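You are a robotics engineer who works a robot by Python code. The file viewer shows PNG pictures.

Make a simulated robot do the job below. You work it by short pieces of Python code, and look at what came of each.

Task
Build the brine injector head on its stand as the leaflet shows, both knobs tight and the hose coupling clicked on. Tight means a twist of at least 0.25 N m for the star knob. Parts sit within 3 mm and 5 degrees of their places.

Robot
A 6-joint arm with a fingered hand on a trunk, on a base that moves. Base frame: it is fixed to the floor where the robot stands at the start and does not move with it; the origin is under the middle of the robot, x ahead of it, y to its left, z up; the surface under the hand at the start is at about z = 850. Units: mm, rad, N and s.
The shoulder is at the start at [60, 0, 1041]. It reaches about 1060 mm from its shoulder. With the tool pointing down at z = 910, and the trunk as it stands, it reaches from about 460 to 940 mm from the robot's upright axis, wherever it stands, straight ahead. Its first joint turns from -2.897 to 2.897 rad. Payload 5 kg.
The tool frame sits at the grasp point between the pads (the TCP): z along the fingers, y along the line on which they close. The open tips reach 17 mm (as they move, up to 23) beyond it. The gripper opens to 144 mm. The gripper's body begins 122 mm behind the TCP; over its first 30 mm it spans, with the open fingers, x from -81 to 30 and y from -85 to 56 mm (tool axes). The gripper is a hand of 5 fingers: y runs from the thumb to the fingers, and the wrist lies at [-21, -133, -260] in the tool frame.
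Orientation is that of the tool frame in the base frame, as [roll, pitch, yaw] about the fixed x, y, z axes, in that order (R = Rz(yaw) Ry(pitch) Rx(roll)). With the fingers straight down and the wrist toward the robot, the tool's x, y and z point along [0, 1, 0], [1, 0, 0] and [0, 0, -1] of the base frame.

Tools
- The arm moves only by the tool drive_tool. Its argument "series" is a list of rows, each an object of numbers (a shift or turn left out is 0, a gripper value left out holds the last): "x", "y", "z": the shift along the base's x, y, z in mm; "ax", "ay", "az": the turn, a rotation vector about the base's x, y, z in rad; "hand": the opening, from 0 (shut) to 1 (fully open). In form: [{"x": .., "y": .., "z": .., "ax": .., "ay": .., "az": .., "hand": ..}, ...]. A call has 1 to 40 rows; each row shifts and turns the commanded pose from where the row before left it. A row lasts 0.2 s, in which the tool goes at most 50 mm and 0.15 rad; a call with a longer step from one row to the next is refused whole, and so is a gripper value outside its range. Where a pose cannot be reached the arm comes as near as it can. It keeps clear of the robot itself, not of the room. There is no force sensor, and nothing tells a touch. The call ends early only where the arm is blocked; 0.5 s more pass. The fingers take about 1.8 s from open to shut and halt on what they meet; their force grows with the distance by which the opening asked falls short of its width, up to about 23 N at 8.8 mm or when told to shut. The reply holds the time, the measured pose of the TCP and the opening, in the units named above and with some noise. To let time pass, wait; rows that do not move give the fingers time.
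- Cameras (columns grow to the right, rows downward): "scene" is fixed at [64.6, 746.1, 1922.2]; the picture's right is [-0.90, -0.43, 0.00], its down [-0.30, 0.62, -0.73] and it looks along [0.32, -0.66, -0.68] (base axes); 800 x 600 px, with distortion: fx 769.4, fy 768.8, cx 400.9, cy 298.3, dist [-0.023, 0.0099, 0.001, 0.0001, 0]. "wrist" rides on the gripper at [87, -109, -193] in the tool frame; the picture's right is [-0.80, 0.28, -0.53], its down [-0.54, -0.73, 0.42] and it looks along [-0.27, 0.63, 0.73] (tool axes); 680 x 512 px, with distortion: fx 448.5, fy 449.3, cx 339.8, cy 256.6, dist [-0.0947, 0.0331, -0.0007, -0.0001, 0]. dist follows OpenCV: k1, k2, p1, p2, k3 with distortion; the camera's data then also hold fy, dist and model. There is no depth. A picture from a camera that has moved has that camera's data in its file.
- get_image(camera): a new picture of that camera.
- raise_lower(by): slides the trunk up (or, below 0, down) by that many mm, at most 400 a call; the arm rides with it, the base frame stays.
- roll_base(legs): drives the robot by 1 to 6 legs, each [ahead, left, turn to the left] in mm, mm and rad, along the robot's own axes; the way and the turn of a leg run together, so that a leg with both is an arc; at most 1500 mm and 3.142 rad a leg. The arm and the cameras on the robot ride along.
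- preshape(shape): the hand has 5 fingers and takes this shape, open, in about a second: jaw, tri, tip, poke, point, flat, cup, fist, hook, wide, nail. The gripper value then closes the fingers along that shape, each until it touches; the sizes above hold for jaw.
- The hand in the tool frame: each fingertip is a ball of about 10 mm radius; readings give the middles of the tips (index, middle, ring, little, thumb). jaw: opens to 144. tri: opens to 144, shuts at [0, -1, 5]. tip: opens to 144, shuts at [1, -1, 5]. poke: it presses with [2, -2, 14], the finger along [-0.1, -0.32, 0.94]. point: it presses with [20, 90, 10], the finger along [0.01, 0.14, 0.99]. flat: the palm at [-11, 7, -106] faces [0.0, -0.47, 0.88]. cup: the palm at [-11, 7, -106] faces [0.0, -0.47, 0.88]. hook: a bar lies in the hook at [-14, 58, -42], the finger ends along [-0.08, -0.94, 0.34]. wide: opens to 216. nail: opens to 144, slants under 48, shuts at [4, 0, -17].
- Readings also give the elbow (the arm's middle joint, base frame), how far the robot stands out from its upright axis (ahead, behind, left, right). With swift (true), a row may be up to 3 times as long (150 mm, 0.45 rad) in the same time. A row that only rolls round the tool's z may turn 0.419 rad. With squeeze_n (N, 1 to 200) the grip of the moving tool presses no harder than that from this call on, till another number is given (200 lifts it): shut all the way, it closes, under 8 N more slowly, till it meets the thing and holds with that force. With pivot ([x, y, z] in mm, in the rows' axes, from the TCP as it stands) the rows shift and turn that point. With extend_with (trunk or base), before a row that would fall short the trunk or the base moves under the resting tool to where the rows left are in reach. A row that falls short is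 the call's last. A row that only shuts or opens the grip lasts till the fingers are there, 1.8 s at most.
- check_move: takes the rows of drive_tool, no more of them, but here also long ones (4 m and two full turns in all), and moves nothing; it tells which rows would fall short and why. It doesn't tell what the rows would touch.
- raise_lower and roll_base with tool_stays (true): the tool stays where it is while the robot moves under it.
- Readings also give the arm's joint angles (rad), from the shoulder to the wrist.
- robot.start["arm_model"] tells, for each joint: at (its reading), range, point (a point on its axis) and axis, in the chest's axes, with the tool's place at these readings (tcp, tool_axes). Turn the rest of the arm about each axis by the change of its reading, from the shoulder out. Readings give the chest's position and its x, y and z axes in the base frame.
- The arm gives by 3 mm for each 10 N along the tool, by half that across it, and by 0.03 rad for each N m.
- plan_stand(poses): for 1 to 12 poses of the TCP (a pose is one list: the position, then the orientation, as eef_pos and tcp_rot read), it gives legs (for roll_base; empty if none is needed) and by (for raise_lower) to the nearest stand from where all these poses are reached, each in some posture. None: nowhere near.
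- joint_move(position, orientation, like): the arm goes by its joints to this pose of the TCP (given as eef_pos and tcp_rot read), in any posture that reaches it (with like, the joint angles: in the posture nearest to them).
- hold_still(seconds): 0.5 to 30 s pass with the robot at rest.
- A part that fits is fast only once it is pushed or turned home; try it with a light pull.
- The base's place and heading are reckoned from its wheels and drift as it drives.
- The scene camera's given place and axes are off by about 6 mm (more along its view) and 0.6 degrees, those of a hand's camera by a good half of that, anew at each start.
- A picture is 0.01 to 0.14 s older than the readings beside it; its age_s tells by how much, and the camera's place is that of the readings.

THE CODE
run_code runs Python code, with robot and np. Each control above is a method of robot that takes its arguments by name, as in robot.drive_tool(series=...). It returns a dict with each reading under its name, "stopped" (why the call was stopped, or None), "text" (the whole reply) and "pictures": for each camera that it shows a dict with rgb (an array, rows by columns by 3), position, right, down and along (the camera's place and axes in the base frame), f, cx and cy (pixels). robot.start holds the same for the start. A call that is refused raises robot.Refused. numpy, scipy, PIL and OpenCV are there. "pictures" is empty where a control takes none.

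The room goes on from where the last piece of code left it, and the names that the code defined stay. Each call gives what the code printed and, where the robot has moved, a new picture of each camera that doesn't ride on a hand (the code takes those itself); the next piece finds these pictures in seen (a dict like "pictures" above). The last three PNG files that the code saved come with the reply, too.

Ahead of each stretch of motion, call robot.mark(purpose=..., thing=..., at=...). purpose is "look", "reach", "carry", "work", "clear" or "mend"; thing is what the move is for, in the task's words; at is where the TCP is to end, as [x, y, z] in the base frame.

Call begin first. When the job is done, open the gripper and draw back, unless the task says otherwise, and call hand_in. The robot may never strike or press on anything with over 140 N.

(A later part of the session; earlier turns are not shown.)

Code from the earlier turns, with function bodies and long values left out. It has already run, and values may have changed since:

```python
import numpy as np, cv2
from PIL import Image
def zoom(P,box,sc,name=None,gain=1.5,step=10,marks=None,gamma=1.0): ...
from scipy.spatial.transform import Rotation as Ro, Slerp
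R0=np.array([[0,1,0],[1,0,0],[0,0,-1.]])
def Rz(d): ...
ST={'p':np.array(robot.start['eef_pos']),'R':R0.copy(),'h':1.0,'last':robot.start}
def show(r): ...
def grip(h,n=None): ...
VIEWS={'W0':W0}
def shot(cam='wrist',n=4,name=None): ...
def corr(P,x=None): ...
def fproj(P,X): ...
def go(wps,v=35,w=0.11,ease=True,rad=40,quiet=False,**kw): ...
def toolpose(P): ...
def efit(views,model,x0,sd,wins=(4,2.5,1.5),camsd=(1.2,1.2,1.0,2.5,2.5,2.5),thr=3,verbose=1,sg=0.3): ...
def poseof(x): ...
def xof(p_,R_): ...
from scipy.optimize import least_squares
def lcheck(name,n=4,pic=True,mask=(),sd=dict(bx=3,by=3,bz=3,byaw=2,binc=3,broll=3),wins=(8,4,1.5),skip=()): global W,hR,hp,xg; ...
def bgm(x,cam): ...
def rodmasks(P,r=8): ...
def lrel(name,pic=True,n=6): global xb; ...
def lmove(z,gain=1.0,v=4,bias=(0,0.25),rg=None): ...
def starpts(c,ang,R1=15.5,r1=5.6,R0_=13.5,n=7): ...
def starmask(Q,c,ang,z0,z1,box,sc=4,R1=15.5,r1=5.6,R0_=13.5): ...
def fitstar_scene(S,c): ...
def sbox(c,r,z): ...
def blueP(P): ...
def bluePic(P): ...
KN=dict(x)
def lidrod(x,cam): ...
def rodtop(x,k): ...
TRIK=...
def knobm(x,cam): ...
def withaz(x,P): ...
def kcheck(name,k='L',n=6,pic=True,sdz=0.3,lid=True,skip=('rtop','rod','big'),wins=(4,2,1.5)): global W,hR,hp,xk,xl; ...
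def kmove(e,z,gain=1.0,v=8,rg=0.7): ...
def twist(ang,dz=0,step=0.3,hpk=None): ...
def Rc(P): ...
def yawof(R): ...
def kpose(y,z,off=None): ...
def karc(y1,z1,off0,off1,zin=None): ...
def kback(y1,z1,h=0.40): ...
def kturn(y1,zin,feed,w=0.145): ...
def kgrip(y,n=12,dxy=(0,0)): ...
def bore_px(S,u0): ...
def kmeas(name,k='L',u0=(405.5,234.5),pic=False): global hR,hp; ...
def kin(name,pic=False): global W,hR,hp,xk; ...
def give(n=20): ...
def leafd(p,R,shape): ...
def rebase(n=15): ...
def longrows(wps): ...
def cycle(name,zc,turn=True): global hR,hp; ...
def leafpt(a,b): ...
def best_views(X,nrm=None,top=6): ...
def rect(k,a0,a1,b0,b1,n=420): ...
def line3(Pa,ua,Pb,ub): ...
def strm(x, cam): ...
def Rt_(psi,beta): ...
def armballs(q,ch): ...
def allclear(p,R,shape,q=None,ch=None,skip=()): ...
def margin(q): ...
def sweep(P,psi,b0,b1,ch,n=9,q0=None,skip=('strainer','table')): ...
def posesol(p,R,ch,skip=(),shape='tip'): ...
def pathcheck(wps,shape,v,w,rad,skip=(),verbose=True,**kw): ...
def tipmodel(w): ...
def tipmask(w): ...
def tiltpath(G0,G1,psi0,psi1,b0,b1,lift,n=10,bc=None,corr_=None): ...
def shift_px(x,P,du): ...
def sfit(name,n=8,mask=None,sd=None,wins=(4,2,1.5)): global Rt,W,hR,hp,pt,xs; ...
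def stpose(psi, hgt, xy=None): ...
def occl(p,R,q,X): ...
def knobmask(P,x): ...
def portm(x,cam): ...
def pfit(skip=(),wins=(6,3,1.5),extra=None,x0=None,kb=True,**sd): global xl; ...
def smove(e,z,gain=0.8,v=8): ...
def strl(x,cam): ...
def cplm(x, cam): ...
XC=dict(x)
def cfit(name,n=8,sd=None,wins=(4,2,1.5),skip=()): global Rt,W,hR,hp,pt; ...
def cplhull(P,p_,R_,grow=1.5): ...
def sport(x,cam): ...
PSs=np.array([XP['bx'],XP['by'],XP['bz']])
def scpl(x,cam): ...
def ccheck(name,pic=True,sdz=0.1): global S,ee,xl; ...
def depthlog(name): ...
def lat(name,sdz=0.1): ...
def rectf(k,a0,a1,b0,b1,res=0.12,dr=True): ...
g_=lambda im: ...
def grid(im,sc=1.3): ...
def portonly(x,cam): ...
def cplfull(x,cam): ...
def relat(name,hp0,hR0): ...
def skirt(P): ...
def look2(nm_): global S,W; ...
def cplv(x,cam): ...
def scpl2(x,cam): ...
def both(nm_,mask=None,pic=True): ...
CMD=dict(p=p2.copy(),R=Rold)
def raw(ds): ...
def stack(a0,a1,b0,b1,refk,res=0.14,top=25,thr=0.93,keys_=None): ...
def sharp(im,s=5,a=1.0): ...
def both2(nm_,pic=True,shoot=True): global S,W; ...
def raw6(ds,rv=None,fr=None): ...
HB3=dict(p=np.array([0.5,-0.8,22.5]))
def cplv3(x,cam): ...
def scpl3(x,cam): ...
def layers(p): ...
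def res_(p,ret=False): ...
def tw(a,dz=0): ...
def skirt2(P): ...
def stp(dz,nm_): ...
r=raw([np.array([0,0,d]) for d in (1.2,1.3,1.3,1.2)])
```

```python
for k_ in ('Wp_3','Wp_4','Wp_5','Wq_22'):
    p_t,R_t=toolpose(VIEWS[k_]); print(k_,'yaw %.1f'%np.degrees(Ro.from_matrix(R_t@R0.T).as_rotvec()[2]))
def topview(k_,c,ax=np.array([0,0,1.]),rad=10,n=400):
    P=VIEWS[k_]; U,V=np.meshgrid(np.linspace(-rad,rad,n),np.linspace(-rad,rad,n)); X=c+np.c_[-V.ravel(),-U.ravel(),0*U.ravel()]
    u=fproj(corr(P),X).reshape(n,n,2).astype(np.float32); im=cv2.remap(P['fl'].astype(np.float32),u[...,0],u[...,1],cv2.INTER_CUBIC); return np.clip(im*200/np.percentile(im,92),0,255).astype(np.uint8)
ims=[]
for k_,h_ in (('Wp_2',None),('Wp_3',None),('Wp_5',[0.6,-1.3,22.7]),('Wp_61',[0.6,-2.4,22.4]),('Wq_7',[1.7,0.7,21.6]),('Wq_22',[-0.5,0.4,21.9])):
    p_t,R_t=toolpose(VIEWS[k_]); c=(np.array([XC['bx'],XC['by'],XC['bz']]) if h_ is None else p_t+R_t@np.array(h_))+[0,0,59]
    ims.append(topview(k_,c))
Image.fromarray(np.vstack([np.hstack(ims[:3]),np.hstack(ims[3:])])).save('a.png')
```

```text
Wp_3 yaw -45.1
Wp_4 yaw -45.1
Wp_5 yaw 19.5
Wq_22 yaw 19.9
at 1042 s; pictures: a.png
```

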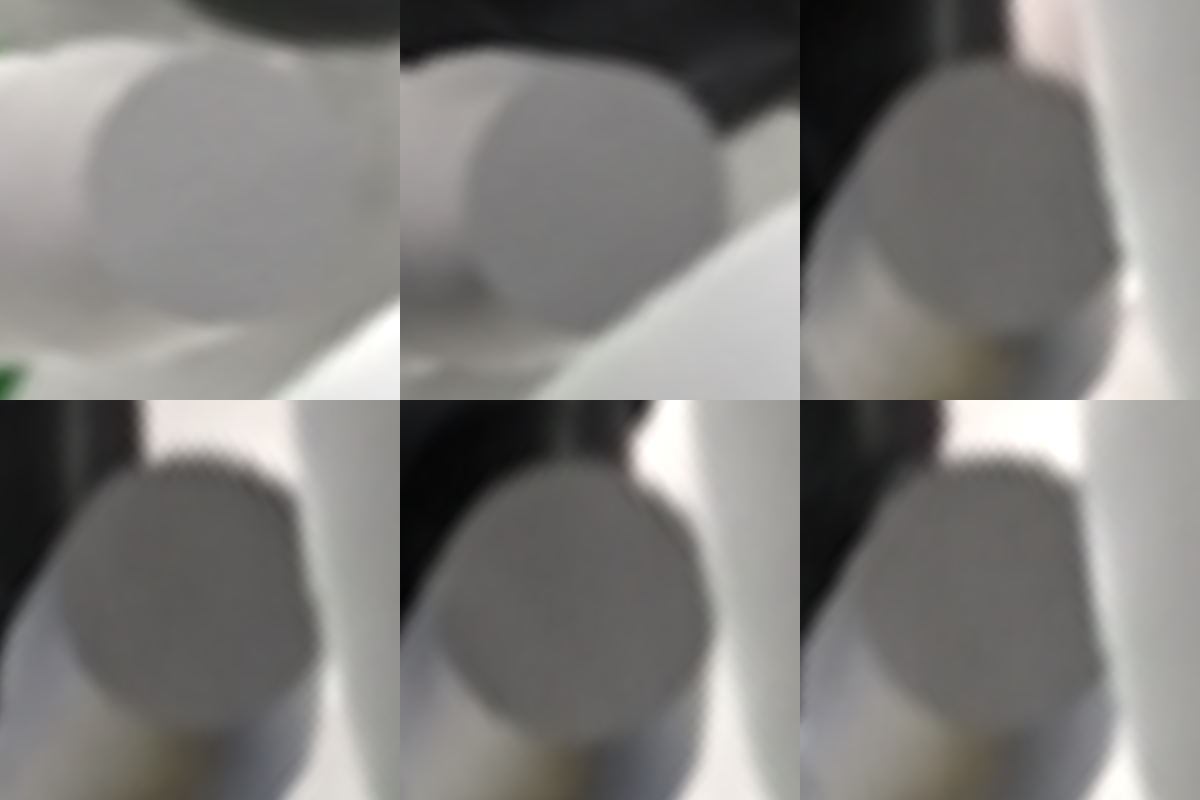

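```python
r=grip(0.0,200); HB3['p']=np.array([-0.5,0.5,21.5]); e,off_,tl_=both3('Wq_25',pic=False)
HPC=np.array([0.3,0.4,21.5]); TRL=[]; ZC=[1053.3]
def drv(rows):
    r=robot.drive_tool(series=rows); ST['last']=r
    for w_ in rows:
        CMD['p']=CMD['p']+[w_.get('x',0),w_.get('y',0),w_.get('z',0)]; CMD['R']=Ro.from_rotvec([w_.get('ax',0),w_.get('ay',0),w_.get('az',0)]).as_matrix()@CMD['R']
    ST['p'],ST['R']=CMD['p'].copy(),CMD['R'].copy(); return r
def state(nm_=None):
    P=shot('wrist',12,nm_) if nm_ else shot('wrist',12); p_t,R_t=toolpose(P); return p_t,1000*Ro.from_matrix(R_t@CMD['R'].T).as_rotvec()
def trial(a,nm_,dxy=(0,0)):
    rows=[]; up=ZC[0]+12.6-CMD['p'][2]; R_=CMD['R'].copy()
    rows.append(dict(x=float(dxy[0]),y=float(dxy[1]),z=float(up*0.7)))
    for i in range(3):
        Rn=Rz(a/3)@R_; d=(R_-Rn)@HPC; R_=Rn
        rows.append(dict(x=float(d[0]),y=float(d[1]),z=float(up*0.3 if i==0 else 0),az=float(np.radians(a/3))))
    rows+=[dict(z=-5.0),dict(z=-8.0),dict(z=-6.0),dict(z=-3.1),dict(z=0.0)]
    r=drv(rows); p1,g1=state(nm_+'p'); zc=p1[2]+0.6+2.0; ZC[0]=0.5*ZC[0]+0.5*zc
    up=zc+4.0-CMD['p'][2]; r2=drv([dict(z=float(up*f)) for f in (0.45,0.35,0.2)]); p2,g2=state(nm_)
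    psi=np.degrees(Ro.from_matrix(CMD['R']@R0.T).as_rotvec()[2]); TRL.append((psi,p2[2]-p1[2]))
    print(nm_,'psi %.0f pressed z %.1f give %.1f rot'%(psi,p1[2],p1[2]+2-(CMD['p'][2]-up)),g1.round(1),'| rise %.1f rot'%(p2[2]-p1[2]),g2.round(1),'xy',(p2-CMD['p'])[:2].round(1),r['stopped'],'w',r2['width'])
    return p2[2]-p1[2]>2.6 and abs(g1[2])<12 and r['stopped'] is None and p1[2]<1054
robot.mark(purpose='work',thing='hose coupling',at=[517.9,-353.9,1053.3])
for i in range(4):
    if not trial(-22,'Wr_%d'%i,dxy=(-0.5,0.2) if i==0 else (0,0)): break
W=VIEWS['Wr_%d'%i]; Image.fromarray(zoom(W,(230,290,400,430),4.2,gain=1.7)).save('b.png')
```

```text
t 1042.7 pos [ 519.6 -354.6 1056.3] err [ 1.7 -0.7 -1.3] rot err mrad [ 2.5 -0.4 -1.1] w 27.2 stop None
  tips [[12.7, 21.0, 5.9], [-12.0, 23.3, 5.1], [-34.8, -9.6, -86.4], [-51.1, -9.8, -93.6], [1.5, -23.4, 3.9]] q [1.009, 0.309, 0.0, 1.307, 0.14, 1.676, -1.925]
Wq_25 wrist [ 1.27 -1.12 18.91] scene [ 1.89 -0.41 18.91] joint [ 1.91 -1.24 18.23] l [-0.66  1.59] off [ 1.49 -0.78] tilt [-0.   0.7] in hand [-1.2  1.  21. ] cmd z 1057.6 give -0.6
Wr_0 psi -2 pressed z 1049.5 give 7.7 rot [-2.4 -7.1  3.1] | rise 5.0 rot [ 2.6 -0.1  4.2] xy [0.9 0.1] None w 25.7
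Wr_1 psi -24 pressed z 1049.2 give 8.0 rot [-1.6 -2.7 -2.2] | rise 1.5 rot [ 3.6  0.7 -5.6] xy [0.6 0.5] None w 26.1
at 1049 s; pictures: scene, b.png
```

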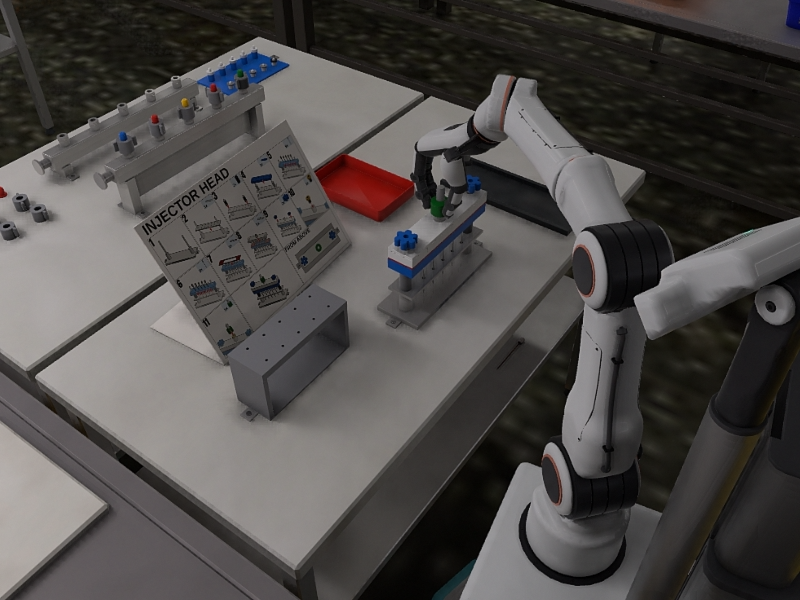

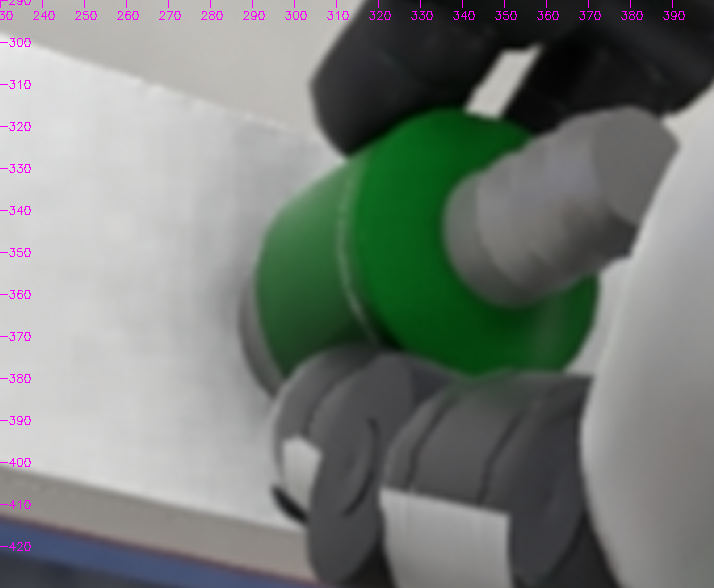

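```python
S=shot('scene',12,'Wr_1s'); print('skirt row',skirt2(S),'ref at stop',skirt2(VIEWS['Wq_1s']),skirt2(VIEWS['Wq_22s']),'cmd',CMD['p'].round(1))
HB3['p']=np.array([-1.0,0.8,20.6]); e,off_,tl_=both3('Wr_1',True,False)
Image.fromarray(np.hstack([zoom(VIEWS[k_],(260,300,390,410),4.2,gain=1.7) for k_ in ('Wq_1','Wr_1p','Wr_1')])).save('b.png')
```

```text
skirt row 216.87772163266115 ref at stop 216.73108552631578 216.835394873711 cmd [ 517.2 -353.3 1055.8]
Wr_1 wrist [-0.3  -0.59 14.31] scene [ 0.29 -0.3  14.31] joint [-0.03 -0.58 14.18] l [-0.65  0.15] off [-0.32 -0.17] tilt [0.1 0.5] in hand [-1.6  1.2 20.5] cmd z 1055.8 give -3.3
at 1049 s; pictures: a.png, b.png
```

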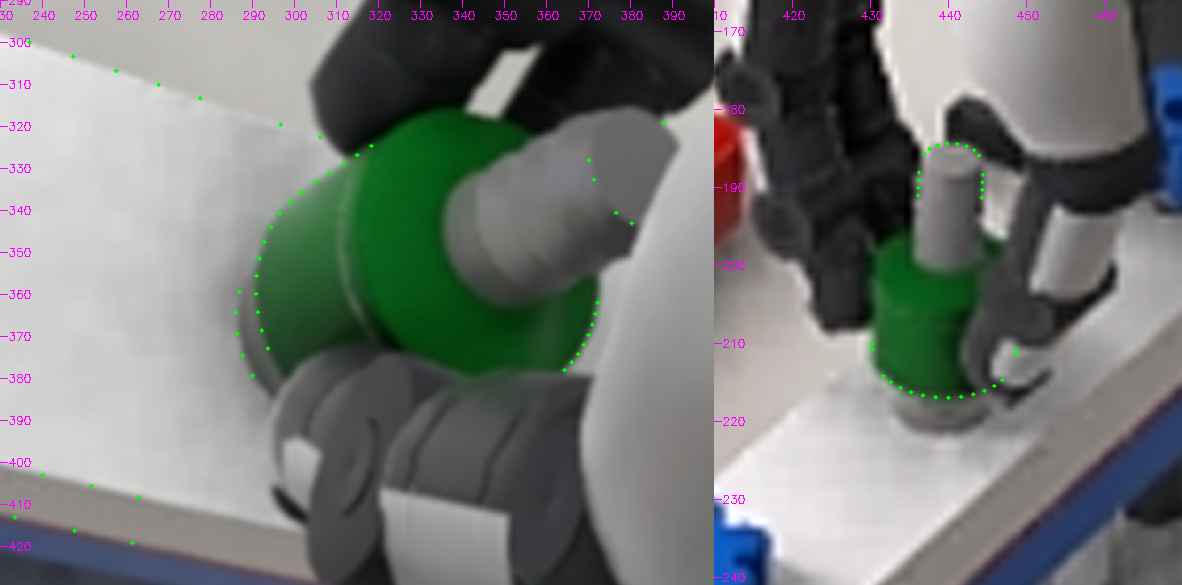

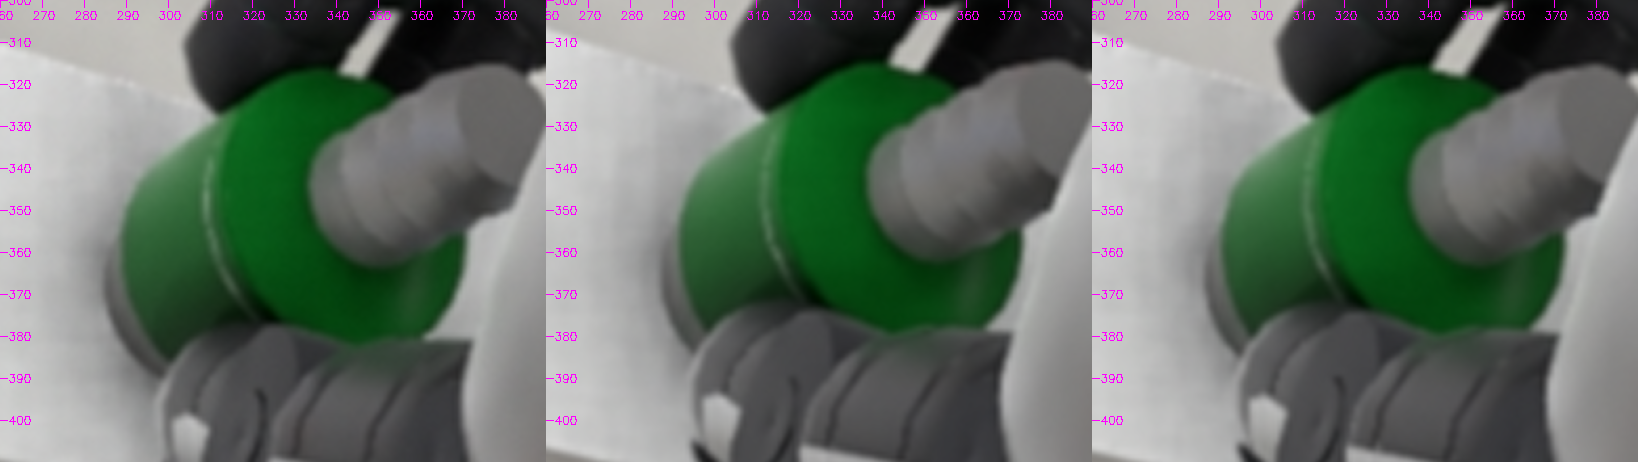

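```python
r=drv([dict(z=0.8),dict(z=0.7)]); show(r)
e,off_,tl_=both3('Wr_2'); print('skirt row',skirt2(S)); print(state()[1].round(1))
```

```text
t 1049.1 pos [ 519.4 -354.9 1051.6] err [ 2.21 -1.63 -5.66] rot err mrad [ 5.9  0.4 -5.1] w 26.0 stop None
  tips [[12.9, 19.8, 4.8], [-12.7, 23.0, 4.8], [-36.1, -5.5, -93.4], [-52.3, -8.2, -99.1], [-0.4, -22.4, 4.5]] q [0.911, 0.04, 0.0, 1.651, 0.091, 1.04, -0.906]
Wr_2 wrist [-0.34 -0.56 14.35] scene [ 0.2  -0.32 14.35] joint [-0.1  -0.54 14.26] l [-0.64  0.06] off [-0.45 -0.11] tilt [0.2 0.3] in hand [-1.5  1.2 20.6] cmd z 1057.3 give -4.5
skirt row 216.75280412333876
[ 4.1  1.4 -4.9]
at 1049 s; pictures: scene, a.png
```

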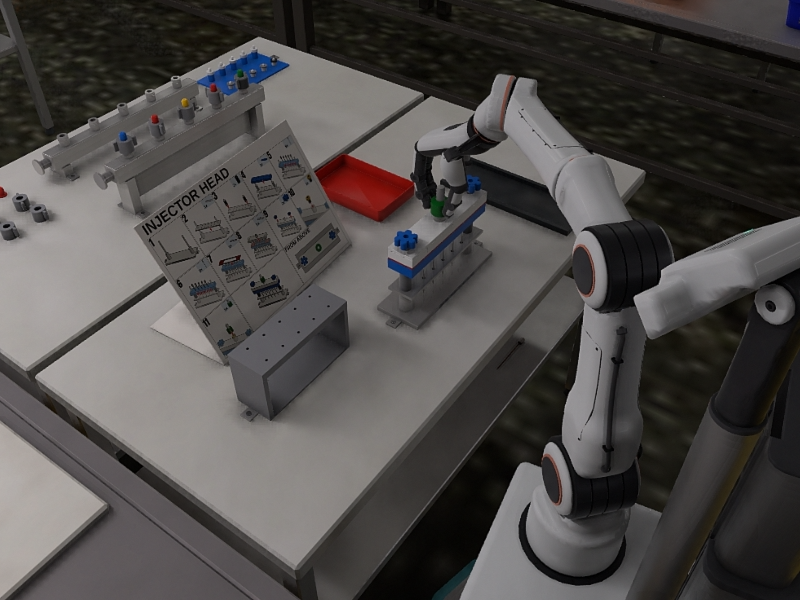

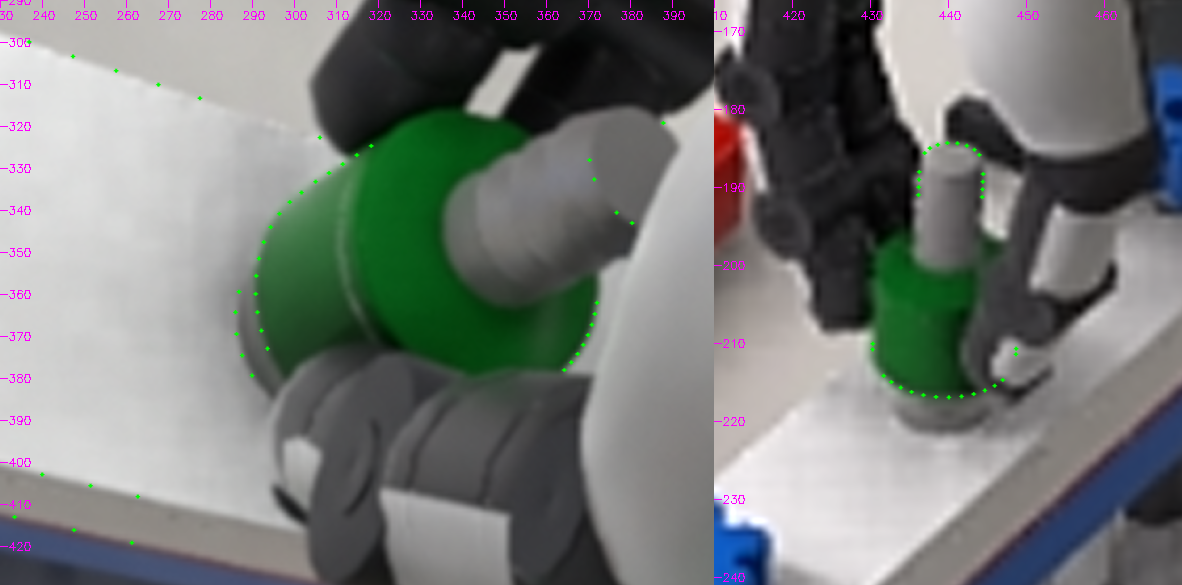

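```python
end_=np.array([CMD['p'][0]-110,CMD['p'][1]+20,1190.0])
robot.mark(purpose='clear',thing='hose coupling',at=[float(v) for v in end_])
r=drv([dict(z=-2.5),dict(z=-2.2)])
r=grip(0.42)
ST['p'],ST['R']=CMD['p'].copy(),CMD['R'].copy()
wps=[(np.array([CMD['p'][0],CMD['p'][1],1165.0]),CMD['R']),(end_,CMD['R'])]
ok=pathcheck(wps,'tri',30,0.1,35,skip=('port','lid','heads','strainer','coupling'))
if ok: go(wps,v=30,w=0.1,rad=35)
S=shot('scene',12,'End_s'); W=shot('wrist',10,'End_w'); print('skirt row',skirt2(S))
Image.fromarray(zoom(S,(365,160,505,340),6,gain=1.7)).save('a.png'); Image.fromarray(np.clip(W['fl']*1.5,0,255).astype(np.uint8)).resize((1360,1024),Image.LANCZOS).save('w.png')
```

```text
t 1051.4 pos [ 518.8 -354.2 1052.2] err [ 1.61 -0.93 -0.36] rot err mrad [-0.3 -1.2 -2.1] w 60.8 stop None
  tips [[11.4, 40.0, 6.3], [-12.8, 40.2, 6.0], [-35.3, -8.8, -79.0], [-52.4, -10.7, -87.6], [-0.5, -42.7, 4.0]] q [0.911, 0.04, 0.0, 1.653, 0.094, 1.035, -0.911]
9 every row is in reach
[517, -353, 1064] 60 block q6 1.08 ; [517, -353, 1093] 73 knobR q6 1.16 ; [517, -353, 1122] 92 knobR q6 1.24 ; [514, -353, 1149] 112 knobR q6 1.32 ; [500, -350, 1166] 127 knobR q6 1.38 ; [474, -345, 1175] 134 knobR q6 1.41 ; [446, -340, 1181] 143 knobR q6 1.45 ; [418, -335, 1187] 157 knobR q6 1.49 ; [407, -333, 1190] 164 knobR q6 1.51 ; 
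q end [ 1.1  -0.13  0.    1.48 -0.03  1.51 -1.13] max dq 0.08
t 1054.4 pos [ 407.2 -334.6 1187.1] err [ 0.01 -1.33 -2.9 ] rot err mrad [ 0.6 -1.6 -2.1] w 61.0 stop None
  tips [[11.4, 40.0, 6.3], [-12.8, 40.2, 6.0], [-34.4, -10.2, -77.9], [-50.5, -11.3, -87.6], [-0.5, -42.7, 4.0]] q [1.105, -0.127, 0.0, 1.496, -0.024, 1.497, -1.131]
skirt row 216.71065152704395
at 1054 s; pictures: scene, a.png, w.png
```

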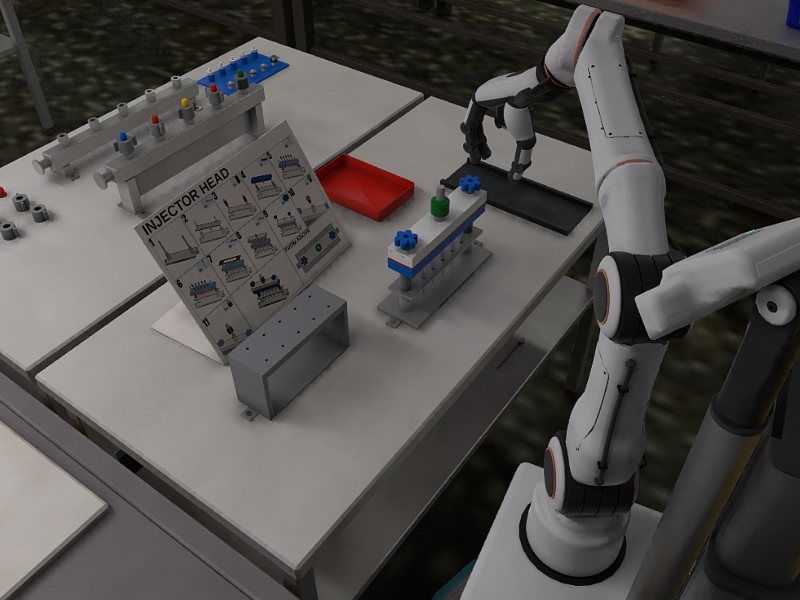

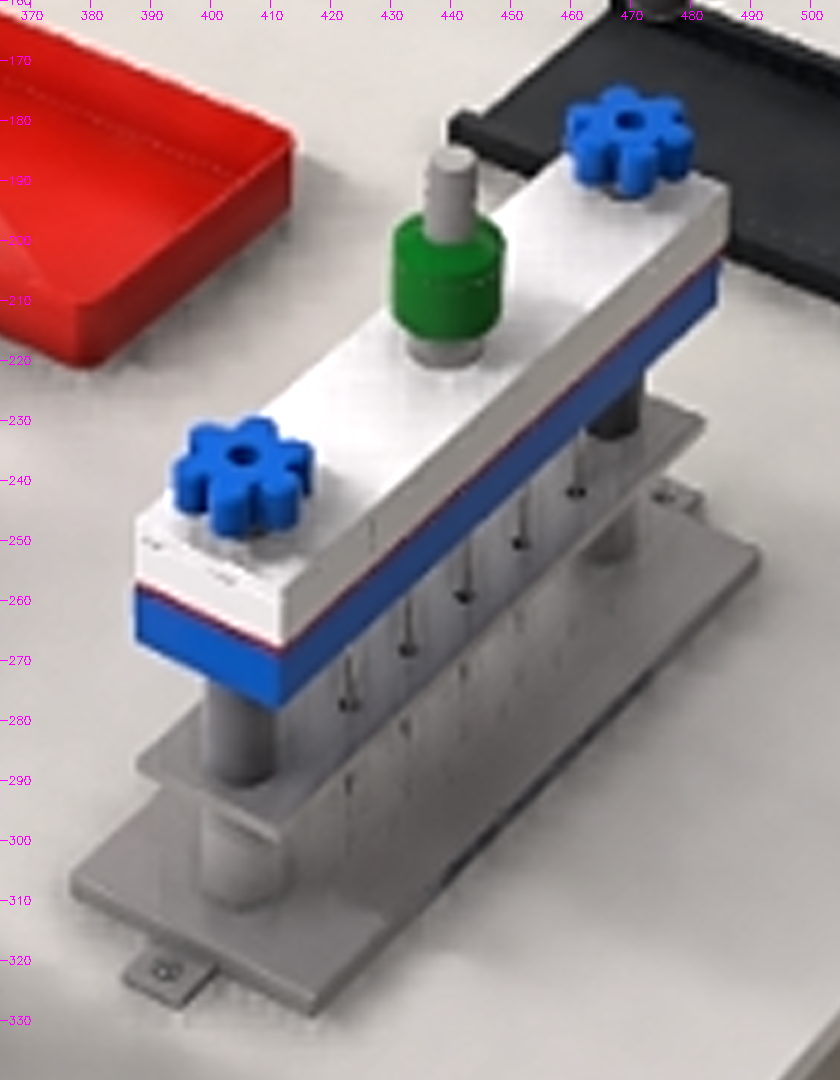

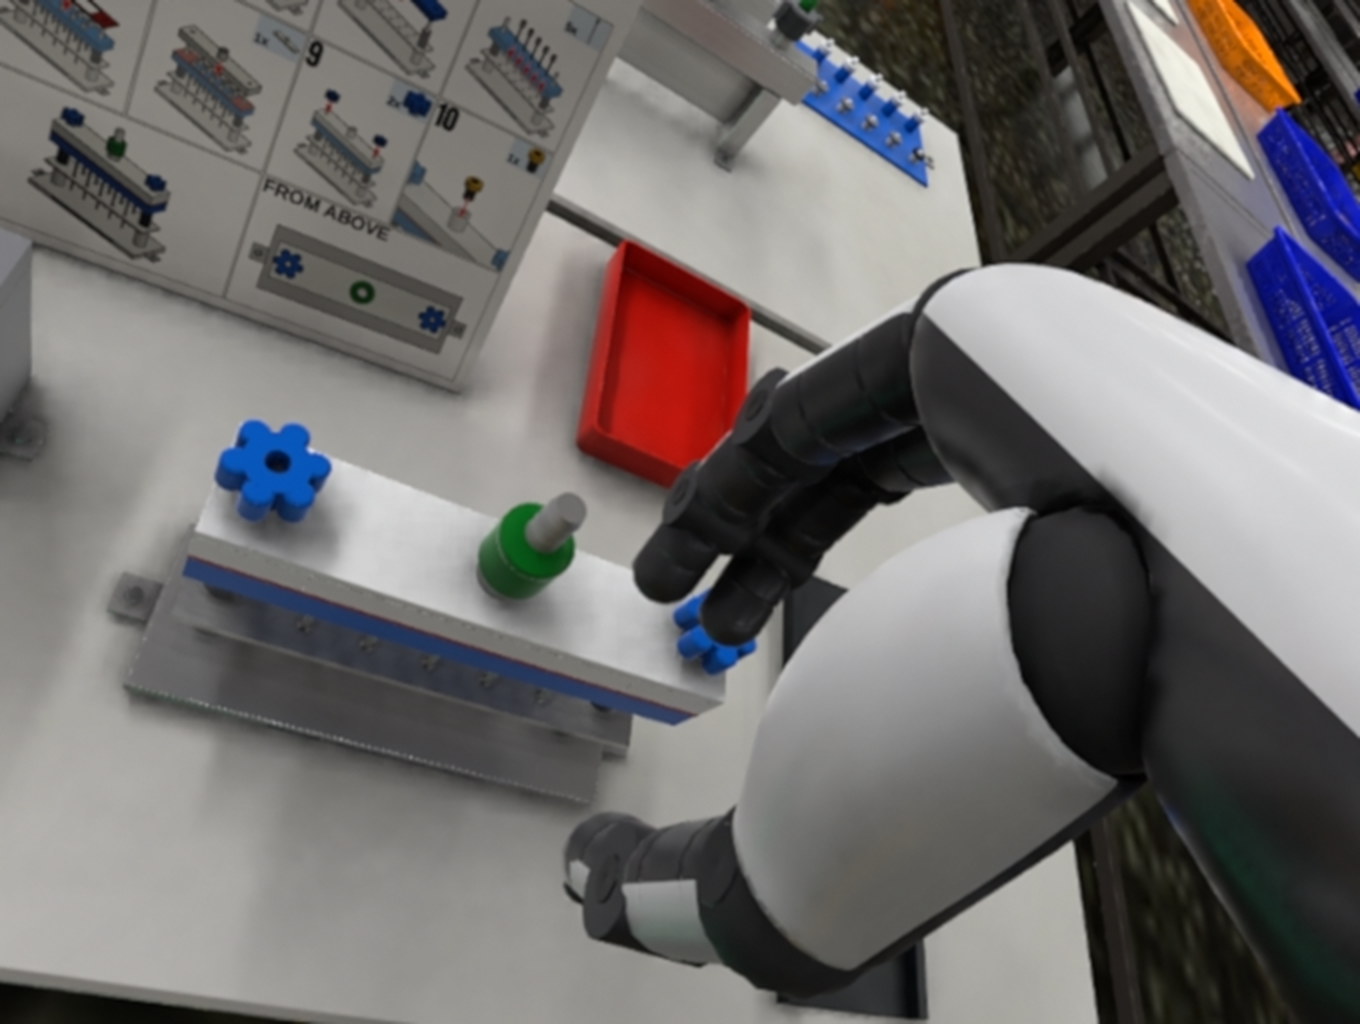

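```python
A_=VIEWS['So0']; B_=VIEWS['End_s']
Image.fromarray(np.vstack([np.hstack([zoom(P,(388,222,424,256),12,gain=1.7),zoom(P,(452,166,488,200),12,gain=1.7)]) for P in (A_,B_)])).save('a.png')
s0=robot.start['pictures']['scene']['rgb']; Image.fromarray(np.hstack([s0,np.clip(B_['rgb'],0,255).astype(np.uint8)])).save('b.png')
```

```text
at 1054 s; pictures: a.png, b.png
```

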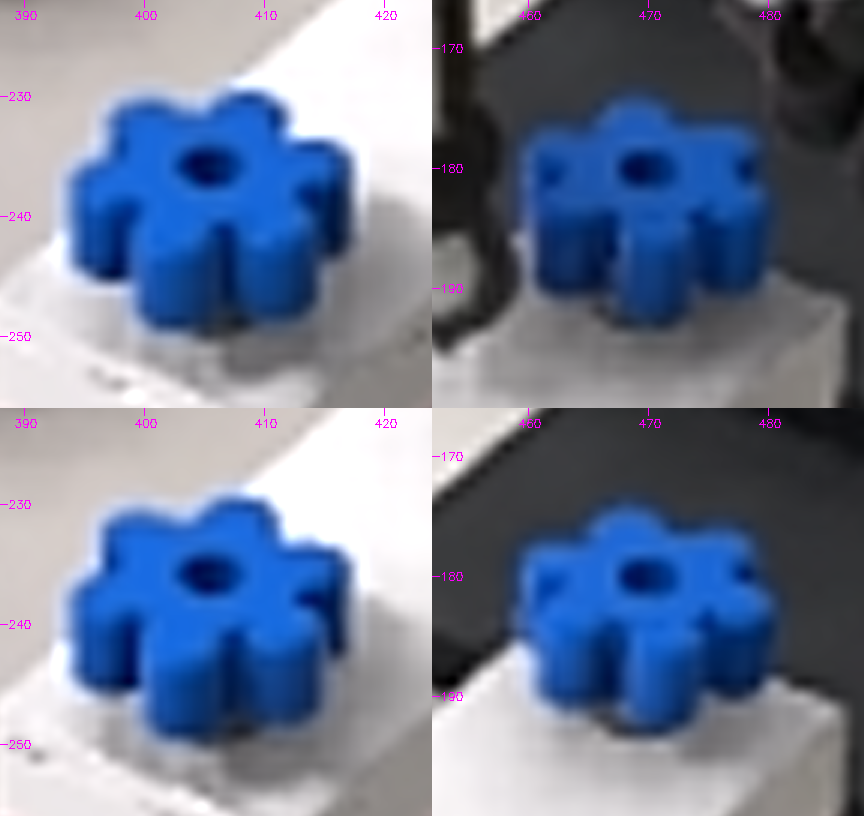

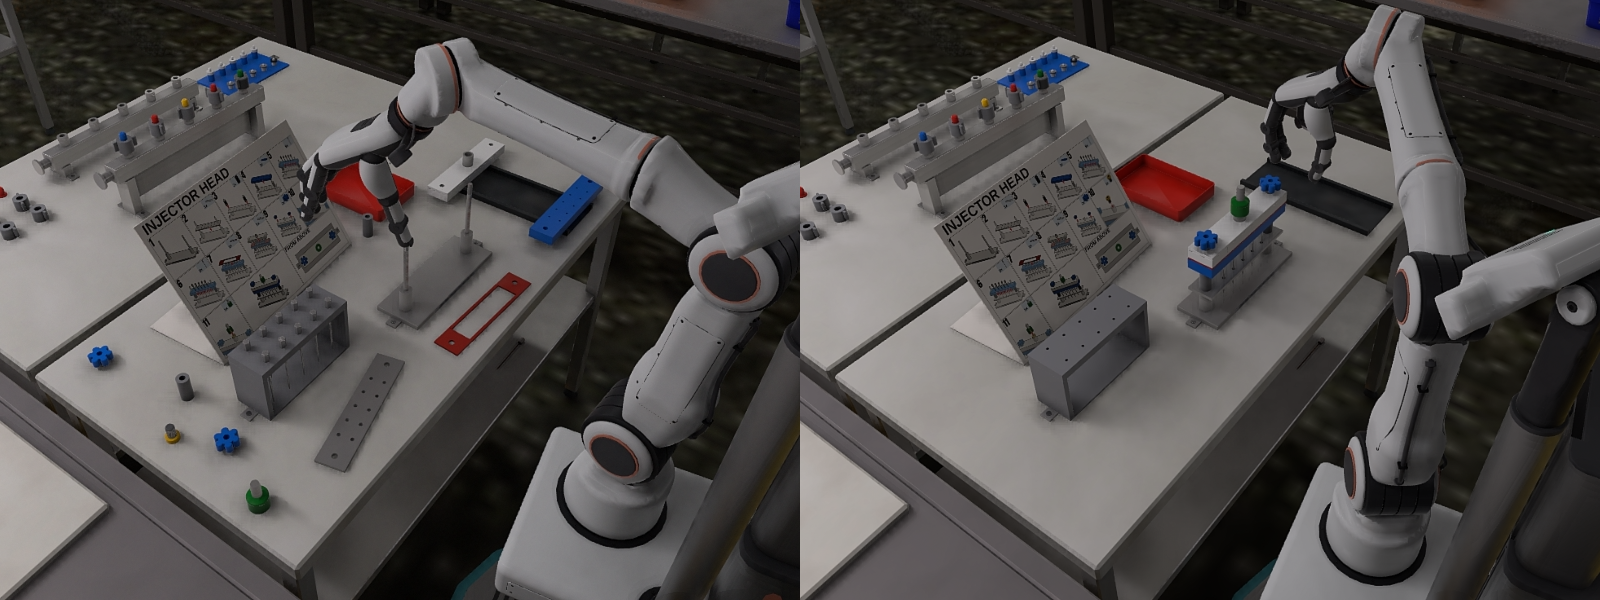

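```python
from scipy.optimize import minimize_scalar
def blue_(P): 
    im=P['fl'].astype(np.float32); return np.clip((im[...,2]-im[...,0])/(im.sum(2)+30)*4,0,1)
def starsil(c,yaw,P,box,ss=6):
    u0,v0,u1,v1=box; M=np.zeros(((v1-v0)*ss,(u1-u0)*ss),np.uint8); Q=corr(P); th=np.linspace(0,2*np.pi,24,endpoint=False)
    circ=[(0,0,13.5)]+[(15.45*np.cos(np.radians(yaw+60*k)),15.45*np.sin(np.radians(yaw+60*k)),6.12) for k in range(6)]
    for (a,b,r_) in circ:
        X=np.vstack([np.c_[c[0]+a+r_*np.cos(th),c[1]+b+r_*np.sin(th),np.full(24,c[2]-dz)] for dz in (0,15.3)])
        u=(fproj(Q,X)-[u0,v0]+0.5)*ss-0.5; cv2.fillConvexPoly(M,cv2.convexHull((u*16).astype(np.int32)),255,cv2.LINE_AA,4)
    return cv2.GaussianBlur(cv2.resize(M.astype(np.float32)/255,(u1-u0,v1-v0),interpolation=cv2.INTER_AREA),(0,0),0.6)
CK={'L':(PSs+Rz(-9.76)@[0,110,26],(390,225,421,254)),'R':(PSs+Rz(-9.76)@[0,-110,26],(455,170,485,197))}
def kyaw(P,k,y0=None):
    c,box=CK[k]; T=blue_(P)[box[1]:box[3],box[0]:box[2]]
    f=lambda p:(starsil(c+[p[1],p[2],0],p[0],P,box)-T).ravel()
    if y0 is None: y0=min(range(0,60,6),key=lambda y:np.sum(f([y,0,0])**2))
    def jac(p): return np.stack([(f(p+d)-f(p-d))/(2*np.abs(d).sum()) for d in np.diag([1.5,0.3,0.3])],1)
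    r_=least_squares(f,[y0,0,0],jac=jac,max_nfev=12); return r_.x,np.sqrt(np.mean(r_.fun**2))
sk=[k for k in VIEWS if VIEWS[k]['rgb'].shape[1]==800]; i0=sk.index('Wm24s')
print(list(VIEWS['End_s'].keys()))
for k_ in sk[i0:]:
    (a,ra),(b,rb_)=kyaw(VIEWS[k_],'L'),kyaw(VIEWS[k_],'R')
    print('%s L %.1f (%.2f) R %.1f (%.2f)'%(k_,a[0]%60,ra,b[0]%60,rb_),end=' | ')
```

```text
['position', 'right', 'down', 'along', 'f', 'cx', 'cy', 'fy', 'dist', 'model', 'age_s', 'rgb', 'fl', 'sd', 'r', 'cmd']
Wm24s L 34.7 (0.06) R 51.1 (0.56) | Sn0 L 41.2 (0.30) R 49.8 (0.56) | Wn13s L 34.6 (0.05) R 22.6 (0.14) | Wn14s L 34.7 (0.05) R 22.9 (0.14) | Wn15s L 34.7 (0.05) R 22.6 (0.14) | Wn16s L 34.7 (0.05) R 25.3 (0.13) | Wn17s L 34.7 (0.05) R 24.9 (0.13) | Wn18s L 34.7 (0.05) R 25.5 (0.13) | So0 L 34.7 (0.05) R 59.8 (0.13) | So3 L 34.9 (0.12) R 0.3 (0.16) | So4 L 34.9 (0.11) R 0.5 (0.16) | So5 L 34.7 (0.05) R 0.4 (0.16) | So6 L 34.8 (0.05) R 0.3 (0.16) | So7 L 38.2 (0.27) R 0.5 (0.16) | So8 L 37.7 (0.27) R 0.5 (0.16) | Sp_1 L 37.0 (0.05) R 2.6 (0.16) | Sp_5 L 37.0 (0.05) R 54.1 (0.17) | Wp_6s L 37.0 (0.05) R 54.1 (0.17) | Wp_7s L 37.0 (0.05) R 52.4 (0.25) | Wp_8s L 36.9 (0.05) R 49.3 (0.29) | Wp_9s L 37.0 (0.05) R 47.5 (0.31) | Wp_10s L 36.9 (0.05) R 46.5 (0.35) | Wp_11s L 37.1 (0.05) R 49.5 (0.39) | Wp_12s L 37.0 (0.05) R 49.6 (0.39) | Wp_13s L 37.1 (0.05) R 50.6 (0.40) | Wp_14s L 37.0 (0.05) R 47.5 (0.39) | Wp_15s L 37.2 (0.05) R 46.5 (0.36) | Wp_16s L 37.2 (0.05) R 48.3 (0.30) | Wp_17s L 37.2 (0.05) R 48.6 (0.29) | Wp_18s L 37.2 (0.05) R 47.0 (0.31) | Wp_19s L 37.3 (0.05) R 46.4 (0.32) | Wp_20s L 37.3 (0.05) R 46.6 (0.31) | Wp_21s L 37.3 (0.05) R 54.5 (0.21) | Wp_22s L 37.2 (0.05) R 48.8 (0.29) | Wp_23s L 37.3 (0.05) R 46.3 (0.34) | Wp_24s L 37.2 (0.05) R 46.6 (0.36) | Wp_25s L 37.3 (0.05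) R 47.1 (0.37) | Wp_26s L 37.3 (0.05) R 47.9 (0.39) | Wp_27s L 37.3 (0.05) R 49.1 (0.39) | Wp_28s L 37.2 (0.05) R 50.2 (0.39) | Wp_29s L 37.3 (0.05) R 49.7 (0.39) | Wp_30s L 37.3 (0.05) R 50.6 (0.40) | Wp_31s L 37.3 (0.05) R 50.9 (0.40) | Wp_32s L 37.3 (0.05) R 51.5 (0.40) | Wp_33s L 37.3 (0.05) R 51.7 (0.41) | Wp_34s L 37.4 (0.05) R 51.3 (0.41) | Wp_35s L 37.3 (0.05) R 52.4 (0.41) | Wp_36s L 37.3 (0.05) R 52.0 (0.40) | Wp_37s L 37.4 (0.05) R 50.8 (0.40) | Wp_38s L 37.4 (0.05) R 50.6 (0.40) | now_s L 37.3 (0.05) R 50.3 (0.40) | Wp_39s L 37.3 (0.05) R 50.5 (0.40) | Wp_40s L 37.4 (0.05) R 50.4 (0.40) | Wp_41s L 37.4 (0.05) R 52.6 (0.42) | Wp_42s L 37.5 (0.05) R 50.7 (0.41) | Wp_43s L 37.4 (0.05) R 49.5 (0.40) | Wp_44s L 37.5 (0.05) R 50.2 (0.40) | Wp_45s L 37.6 (0.05) R 52.6 (0.42) | Wp_46s L 37.5 (0.05) R 54.3 (0.45) | Wp_47s L 37.5 (0.05) R 57.4 (0.21) | Wp_48s L 37.5 (0.05) R 57.2 (0.17) | Wp_49s L 37.5 (0.05) R 54.4 (0.17) | Wp_50s L 37.5 (0.05) R 1.5 (0.14) | Wp_51s L 37.6 (0.05) R 3.7 (0.14) | Wp_52s L 37.7 (0.05) R 3.7 (0.13) | Wp_53s L 37.6 (0.05) R 2.2 (0.14) | Wp_54s L 37.7 (0.05) R 1.6 (0.13) | Wp_55s L 37.7 (0.05) R 0.9 (0.14) | Wp_56s L 37.8 (0.05) R 54.3 (0.18) | Wp_57s L 38.0 (0.05) R 55.7 (0.17) | Wp_58s L 37.9 (0.05) R 51.8 (0.21) | Wp_59s L 38.1 (0.05) R 59.1 (0.16) | Wp_60s L 38.0 (0.05) R 52.7 (0.44) | Wp_61s L 38.0 (0.05) R 1.1 (0.46) | Wp_62s L 38.2 (0.05) R 46.4 (0.37) | Wp_63s L 38.1 (0.05) R 4.3 (0.14) | Wp_64s L 38.1 (0.05) R 47.6 (0.31) | Wp_65s L 38.1 (0.05) R 52.3 (0.42) | Wp_66s L 38.1 (0.05) R 50.8 (0.40) | Wp_67s L 38.1 (0.05) R 48.0 (0.39) | Wq_1s L 38.1 (0.05) R 56.3 (0.28) | Wq_2s L 38.1 (0.05) R 52.5 (0.27) | Wq_3s L 38.4 (0.05) R 49.6 (0.57) | Wq_4s L 38.4 (0.05) R 49.6 (0.57) | Wq_5s L 38.1 (0.05) R 49.5 (0.57) | Wq_60s L 38.2 (0.05)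 R 49.6 (0.57) | Wq_61s L 38.2 (0.05) R 49.8 (0.57) | Wq_62s L 38.0 (0.05) R 49.7 (0.58) | Wq_63s L 38.3 (0.05) R 49.7 (0.57) | Wq_64s L 38.2 (0.05) R 49.6 (0.57) | Wq_7s L 38.7 (0.05) R 52.6 (0.41) | Wq_8s L 38.7 (0.05) R 48.1 (0.31) | Wq_9s L 38.7 (0.05) R 47.3 (0.36) | Wq_10s L 38.7 (0.05) R 47.6 (0.37) | Wq_11s L 38.6 (0.05) R 51.5 (0.40) | Wq_12s L 38.7 (0.05) R 0.6 (0.47) | Wq_13s L 38.7 (0.05) R 59.2 (0.17) | Wq_14s L 38.8 (0.05) R 57.9 (0.20) | Wq_15s L 38.7 (0.05) R 53.6 (0.22) | Wq_16s L 38.9 (0.05) R 57.3 (0.20) | Wq_17s L 38.8 (0.05) R 55.1 (0.19) | Wq_18s L 38.8 (0.05) R 2.9 (0.15) | Wq_19s L 39.1 (0.05) R 3.6 (0.50) | Wq_20s L 39.1 (0.05) R 48.2 (0.30) | Wq_21s L 38.9 (0.05) R 52.2 (0.41) | Wq_22s L 39.1 (0.05) R 1.4 (0.48) | Wq_23s L 39.0 (0.05) R 53.2 (0.42) | Wq_24s L 39.2 (0.05) R 50.1 (0.40) | Wq_25s L 39.3 (0.05) R 49.1 (0.39) | Wr_1s L 39.5 (0.05) R 57.6 (0.28) | Wr_2s L 39.5 (0.05) R 56.7 (0.28) | End_s L 39.5 (0.05) R 5.5 (0.15) |
at 1054 s; pictures: none, as the robot has not moved
```

```python
print(type(VIEWS['Wm29']['cmd']), [np.shape(a) for a in VIEWS['Wm29']['cmd']] if not isinstance(VIEWS['Wm29']['cmd'],dict) else VIEWS['Wm29']['cmd'].keys())
def kview(k_):
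    P=VIEWS[k_]; p_t,R_t=toolpose(P); best=None
    for y0 in (-60,-50,-40,-30,-20,-10):
        x0=dict(KN); x0.update(xof(p_t+R_t@np.array([0.4,-3,-3.0]),R_t@R0.T@Rz(y0)))
        try: x_,o=efit([dict(P=P,fix=True,mask=[TRIK])],knobm,withaz(x0,P),dict(bx=2,by=2,bz=1,byaw=4,binc=1,broll=1),wins=(4,2,1.5),verbose=0)
        except Exception as ex: continue
        n_=int(o[0]['ok'].sum())
        if best is None or n_>best[0]: best=(n_,x_)
    ky=Ro.from_matrix(poseof(best[1])[1]).as_euler('ZYX',degrees=True)[0]
    c_=P['cmd']; Rc_c=c_['R'] if isinstance(c_,dict) else c_[1]
    hy=np.degrees(Ro.from_matrix(R_t@R0.T).as_rotvec()[2]); gz=1000*Ro.from_matrix(R_t@Rc_c.T).as_rotvec()[2]
    r_=P['r']; t_=r_.get('t') if isinstance(r_,dict) else None
    print(k_,'t',t_,'hand %.1f knob %.1f (mod60 %.1f) n %d give %.1f mrad z %.1f'%(hy,ky,ky%60,best[0],gz,p_t[2]))
for k_ in ['Wm23','Wm24','Wm25','Wm26','Wm27','Wm28','Wm29','Wn16','Wn16b','Wn17','Wn17b','Wn18','Wn19','Wn20','Wn21','Wn22']:
    try: kview(k_)
    except Exception as e: print(k_,'err',e)
for k_ in ['Wm24s','Wn13s','Wn18s','So0','So3','So5','So6','So7','So8','Sp_1','Sp_5','Wp_38s','End_s']:
    r_=VIEWS[k_]['r']; print(k_,r_.get('t') if isinstance(r_,dict) else r_,end='; ')
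```

```text
<class 'tuple'> [(3,), (3, 3)]
Wm23 t 698.5 hand -176.2 knob 154.7 (mod60 34.7) n 61 give 14.1 mrad z 1039.7
Wm24 t 706.8 hand 65.4 knob 34.6 (mod60 34.6) n 56 give 25.2 mrad z 1038.7
Wm25 t 709.0 hand 64.3 knob 34.7 (mod60 34.7) n 61 give 22.6 mrad z 1039.9
Wm26 t 714.4 hand -55.3 knob -118.6 (mod60 1.4) n 49 give 30.5 mrad z 1039.5
Wm27 t 715.0 hand -55.2 knob -119.1 (mod60 0.9) n 51 give 32.1 mrad z 1039.5
Wm28 t 716.5 hand -69.9 knob -134.5 (mod60 45.5) n 51 give 36.5 mrad z 1039.6
Wm29 t 717.8 hand -84.2 knob -145.3 (mod60 34.7) n 50 give 48.4 mrad z 1039.3
Wn16 t 807.6 hand 55.6 knob 26.5 (mod60 26.5) n 61 give 10.8 mrad z 1044.7
Wn16b t 815.8 hand 176.5 knob 146.9 (mod60 26.9) n 53 give 8.5 mrad z 1043.6
Wn17 t 824.0 hand 55.6 knob 25.7 (mod60 25.7) n 57 give 10.4 mrad z 1042.1
Wn17b t 832.4 hand 176.3 knob 146.2 (mod60 26.2) n 59 give 4.7 mrad z 1040.1
Wn18 t 840.8 hand 55.5 knob 25.8 (mod60 25.8) n 57 give 9.1 mrad z 1040.5
Wn19 t 842.4 hand 55.4 knob 26.7 (mod60 26.7) n 54 give 7.4 mrad z 1040.7
Wn20 t 847.9 hand -103.8 knob -163.7 (mod60 16.3) n 55 give 21.2 mrad z 1039.2
Wn21 t 848.5 hand -103.8 knob -106.0 (mod60 14.0) n 55 give 21.7 mrad z 1039.2
Wn22 t 850.0 hand -121.1 knob 177.5 (mod60 57.5) n 54 give 32.6 mrad z 1040.8
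Wm24s 706.8; Wn13s 758.5; Wn18s 840.8; So0 851.7; So3 868.6; So5 875.9; So6 878.8; So7 882.4; So8 883.8; Sp_1 904.8; Sp_5 914.2; Wp_38s 943.2; End_s 1054.4;
at 1054 s; pictures: none, as the robot has not moved
```

Request:
hand_in()

```text
Handed in.
```

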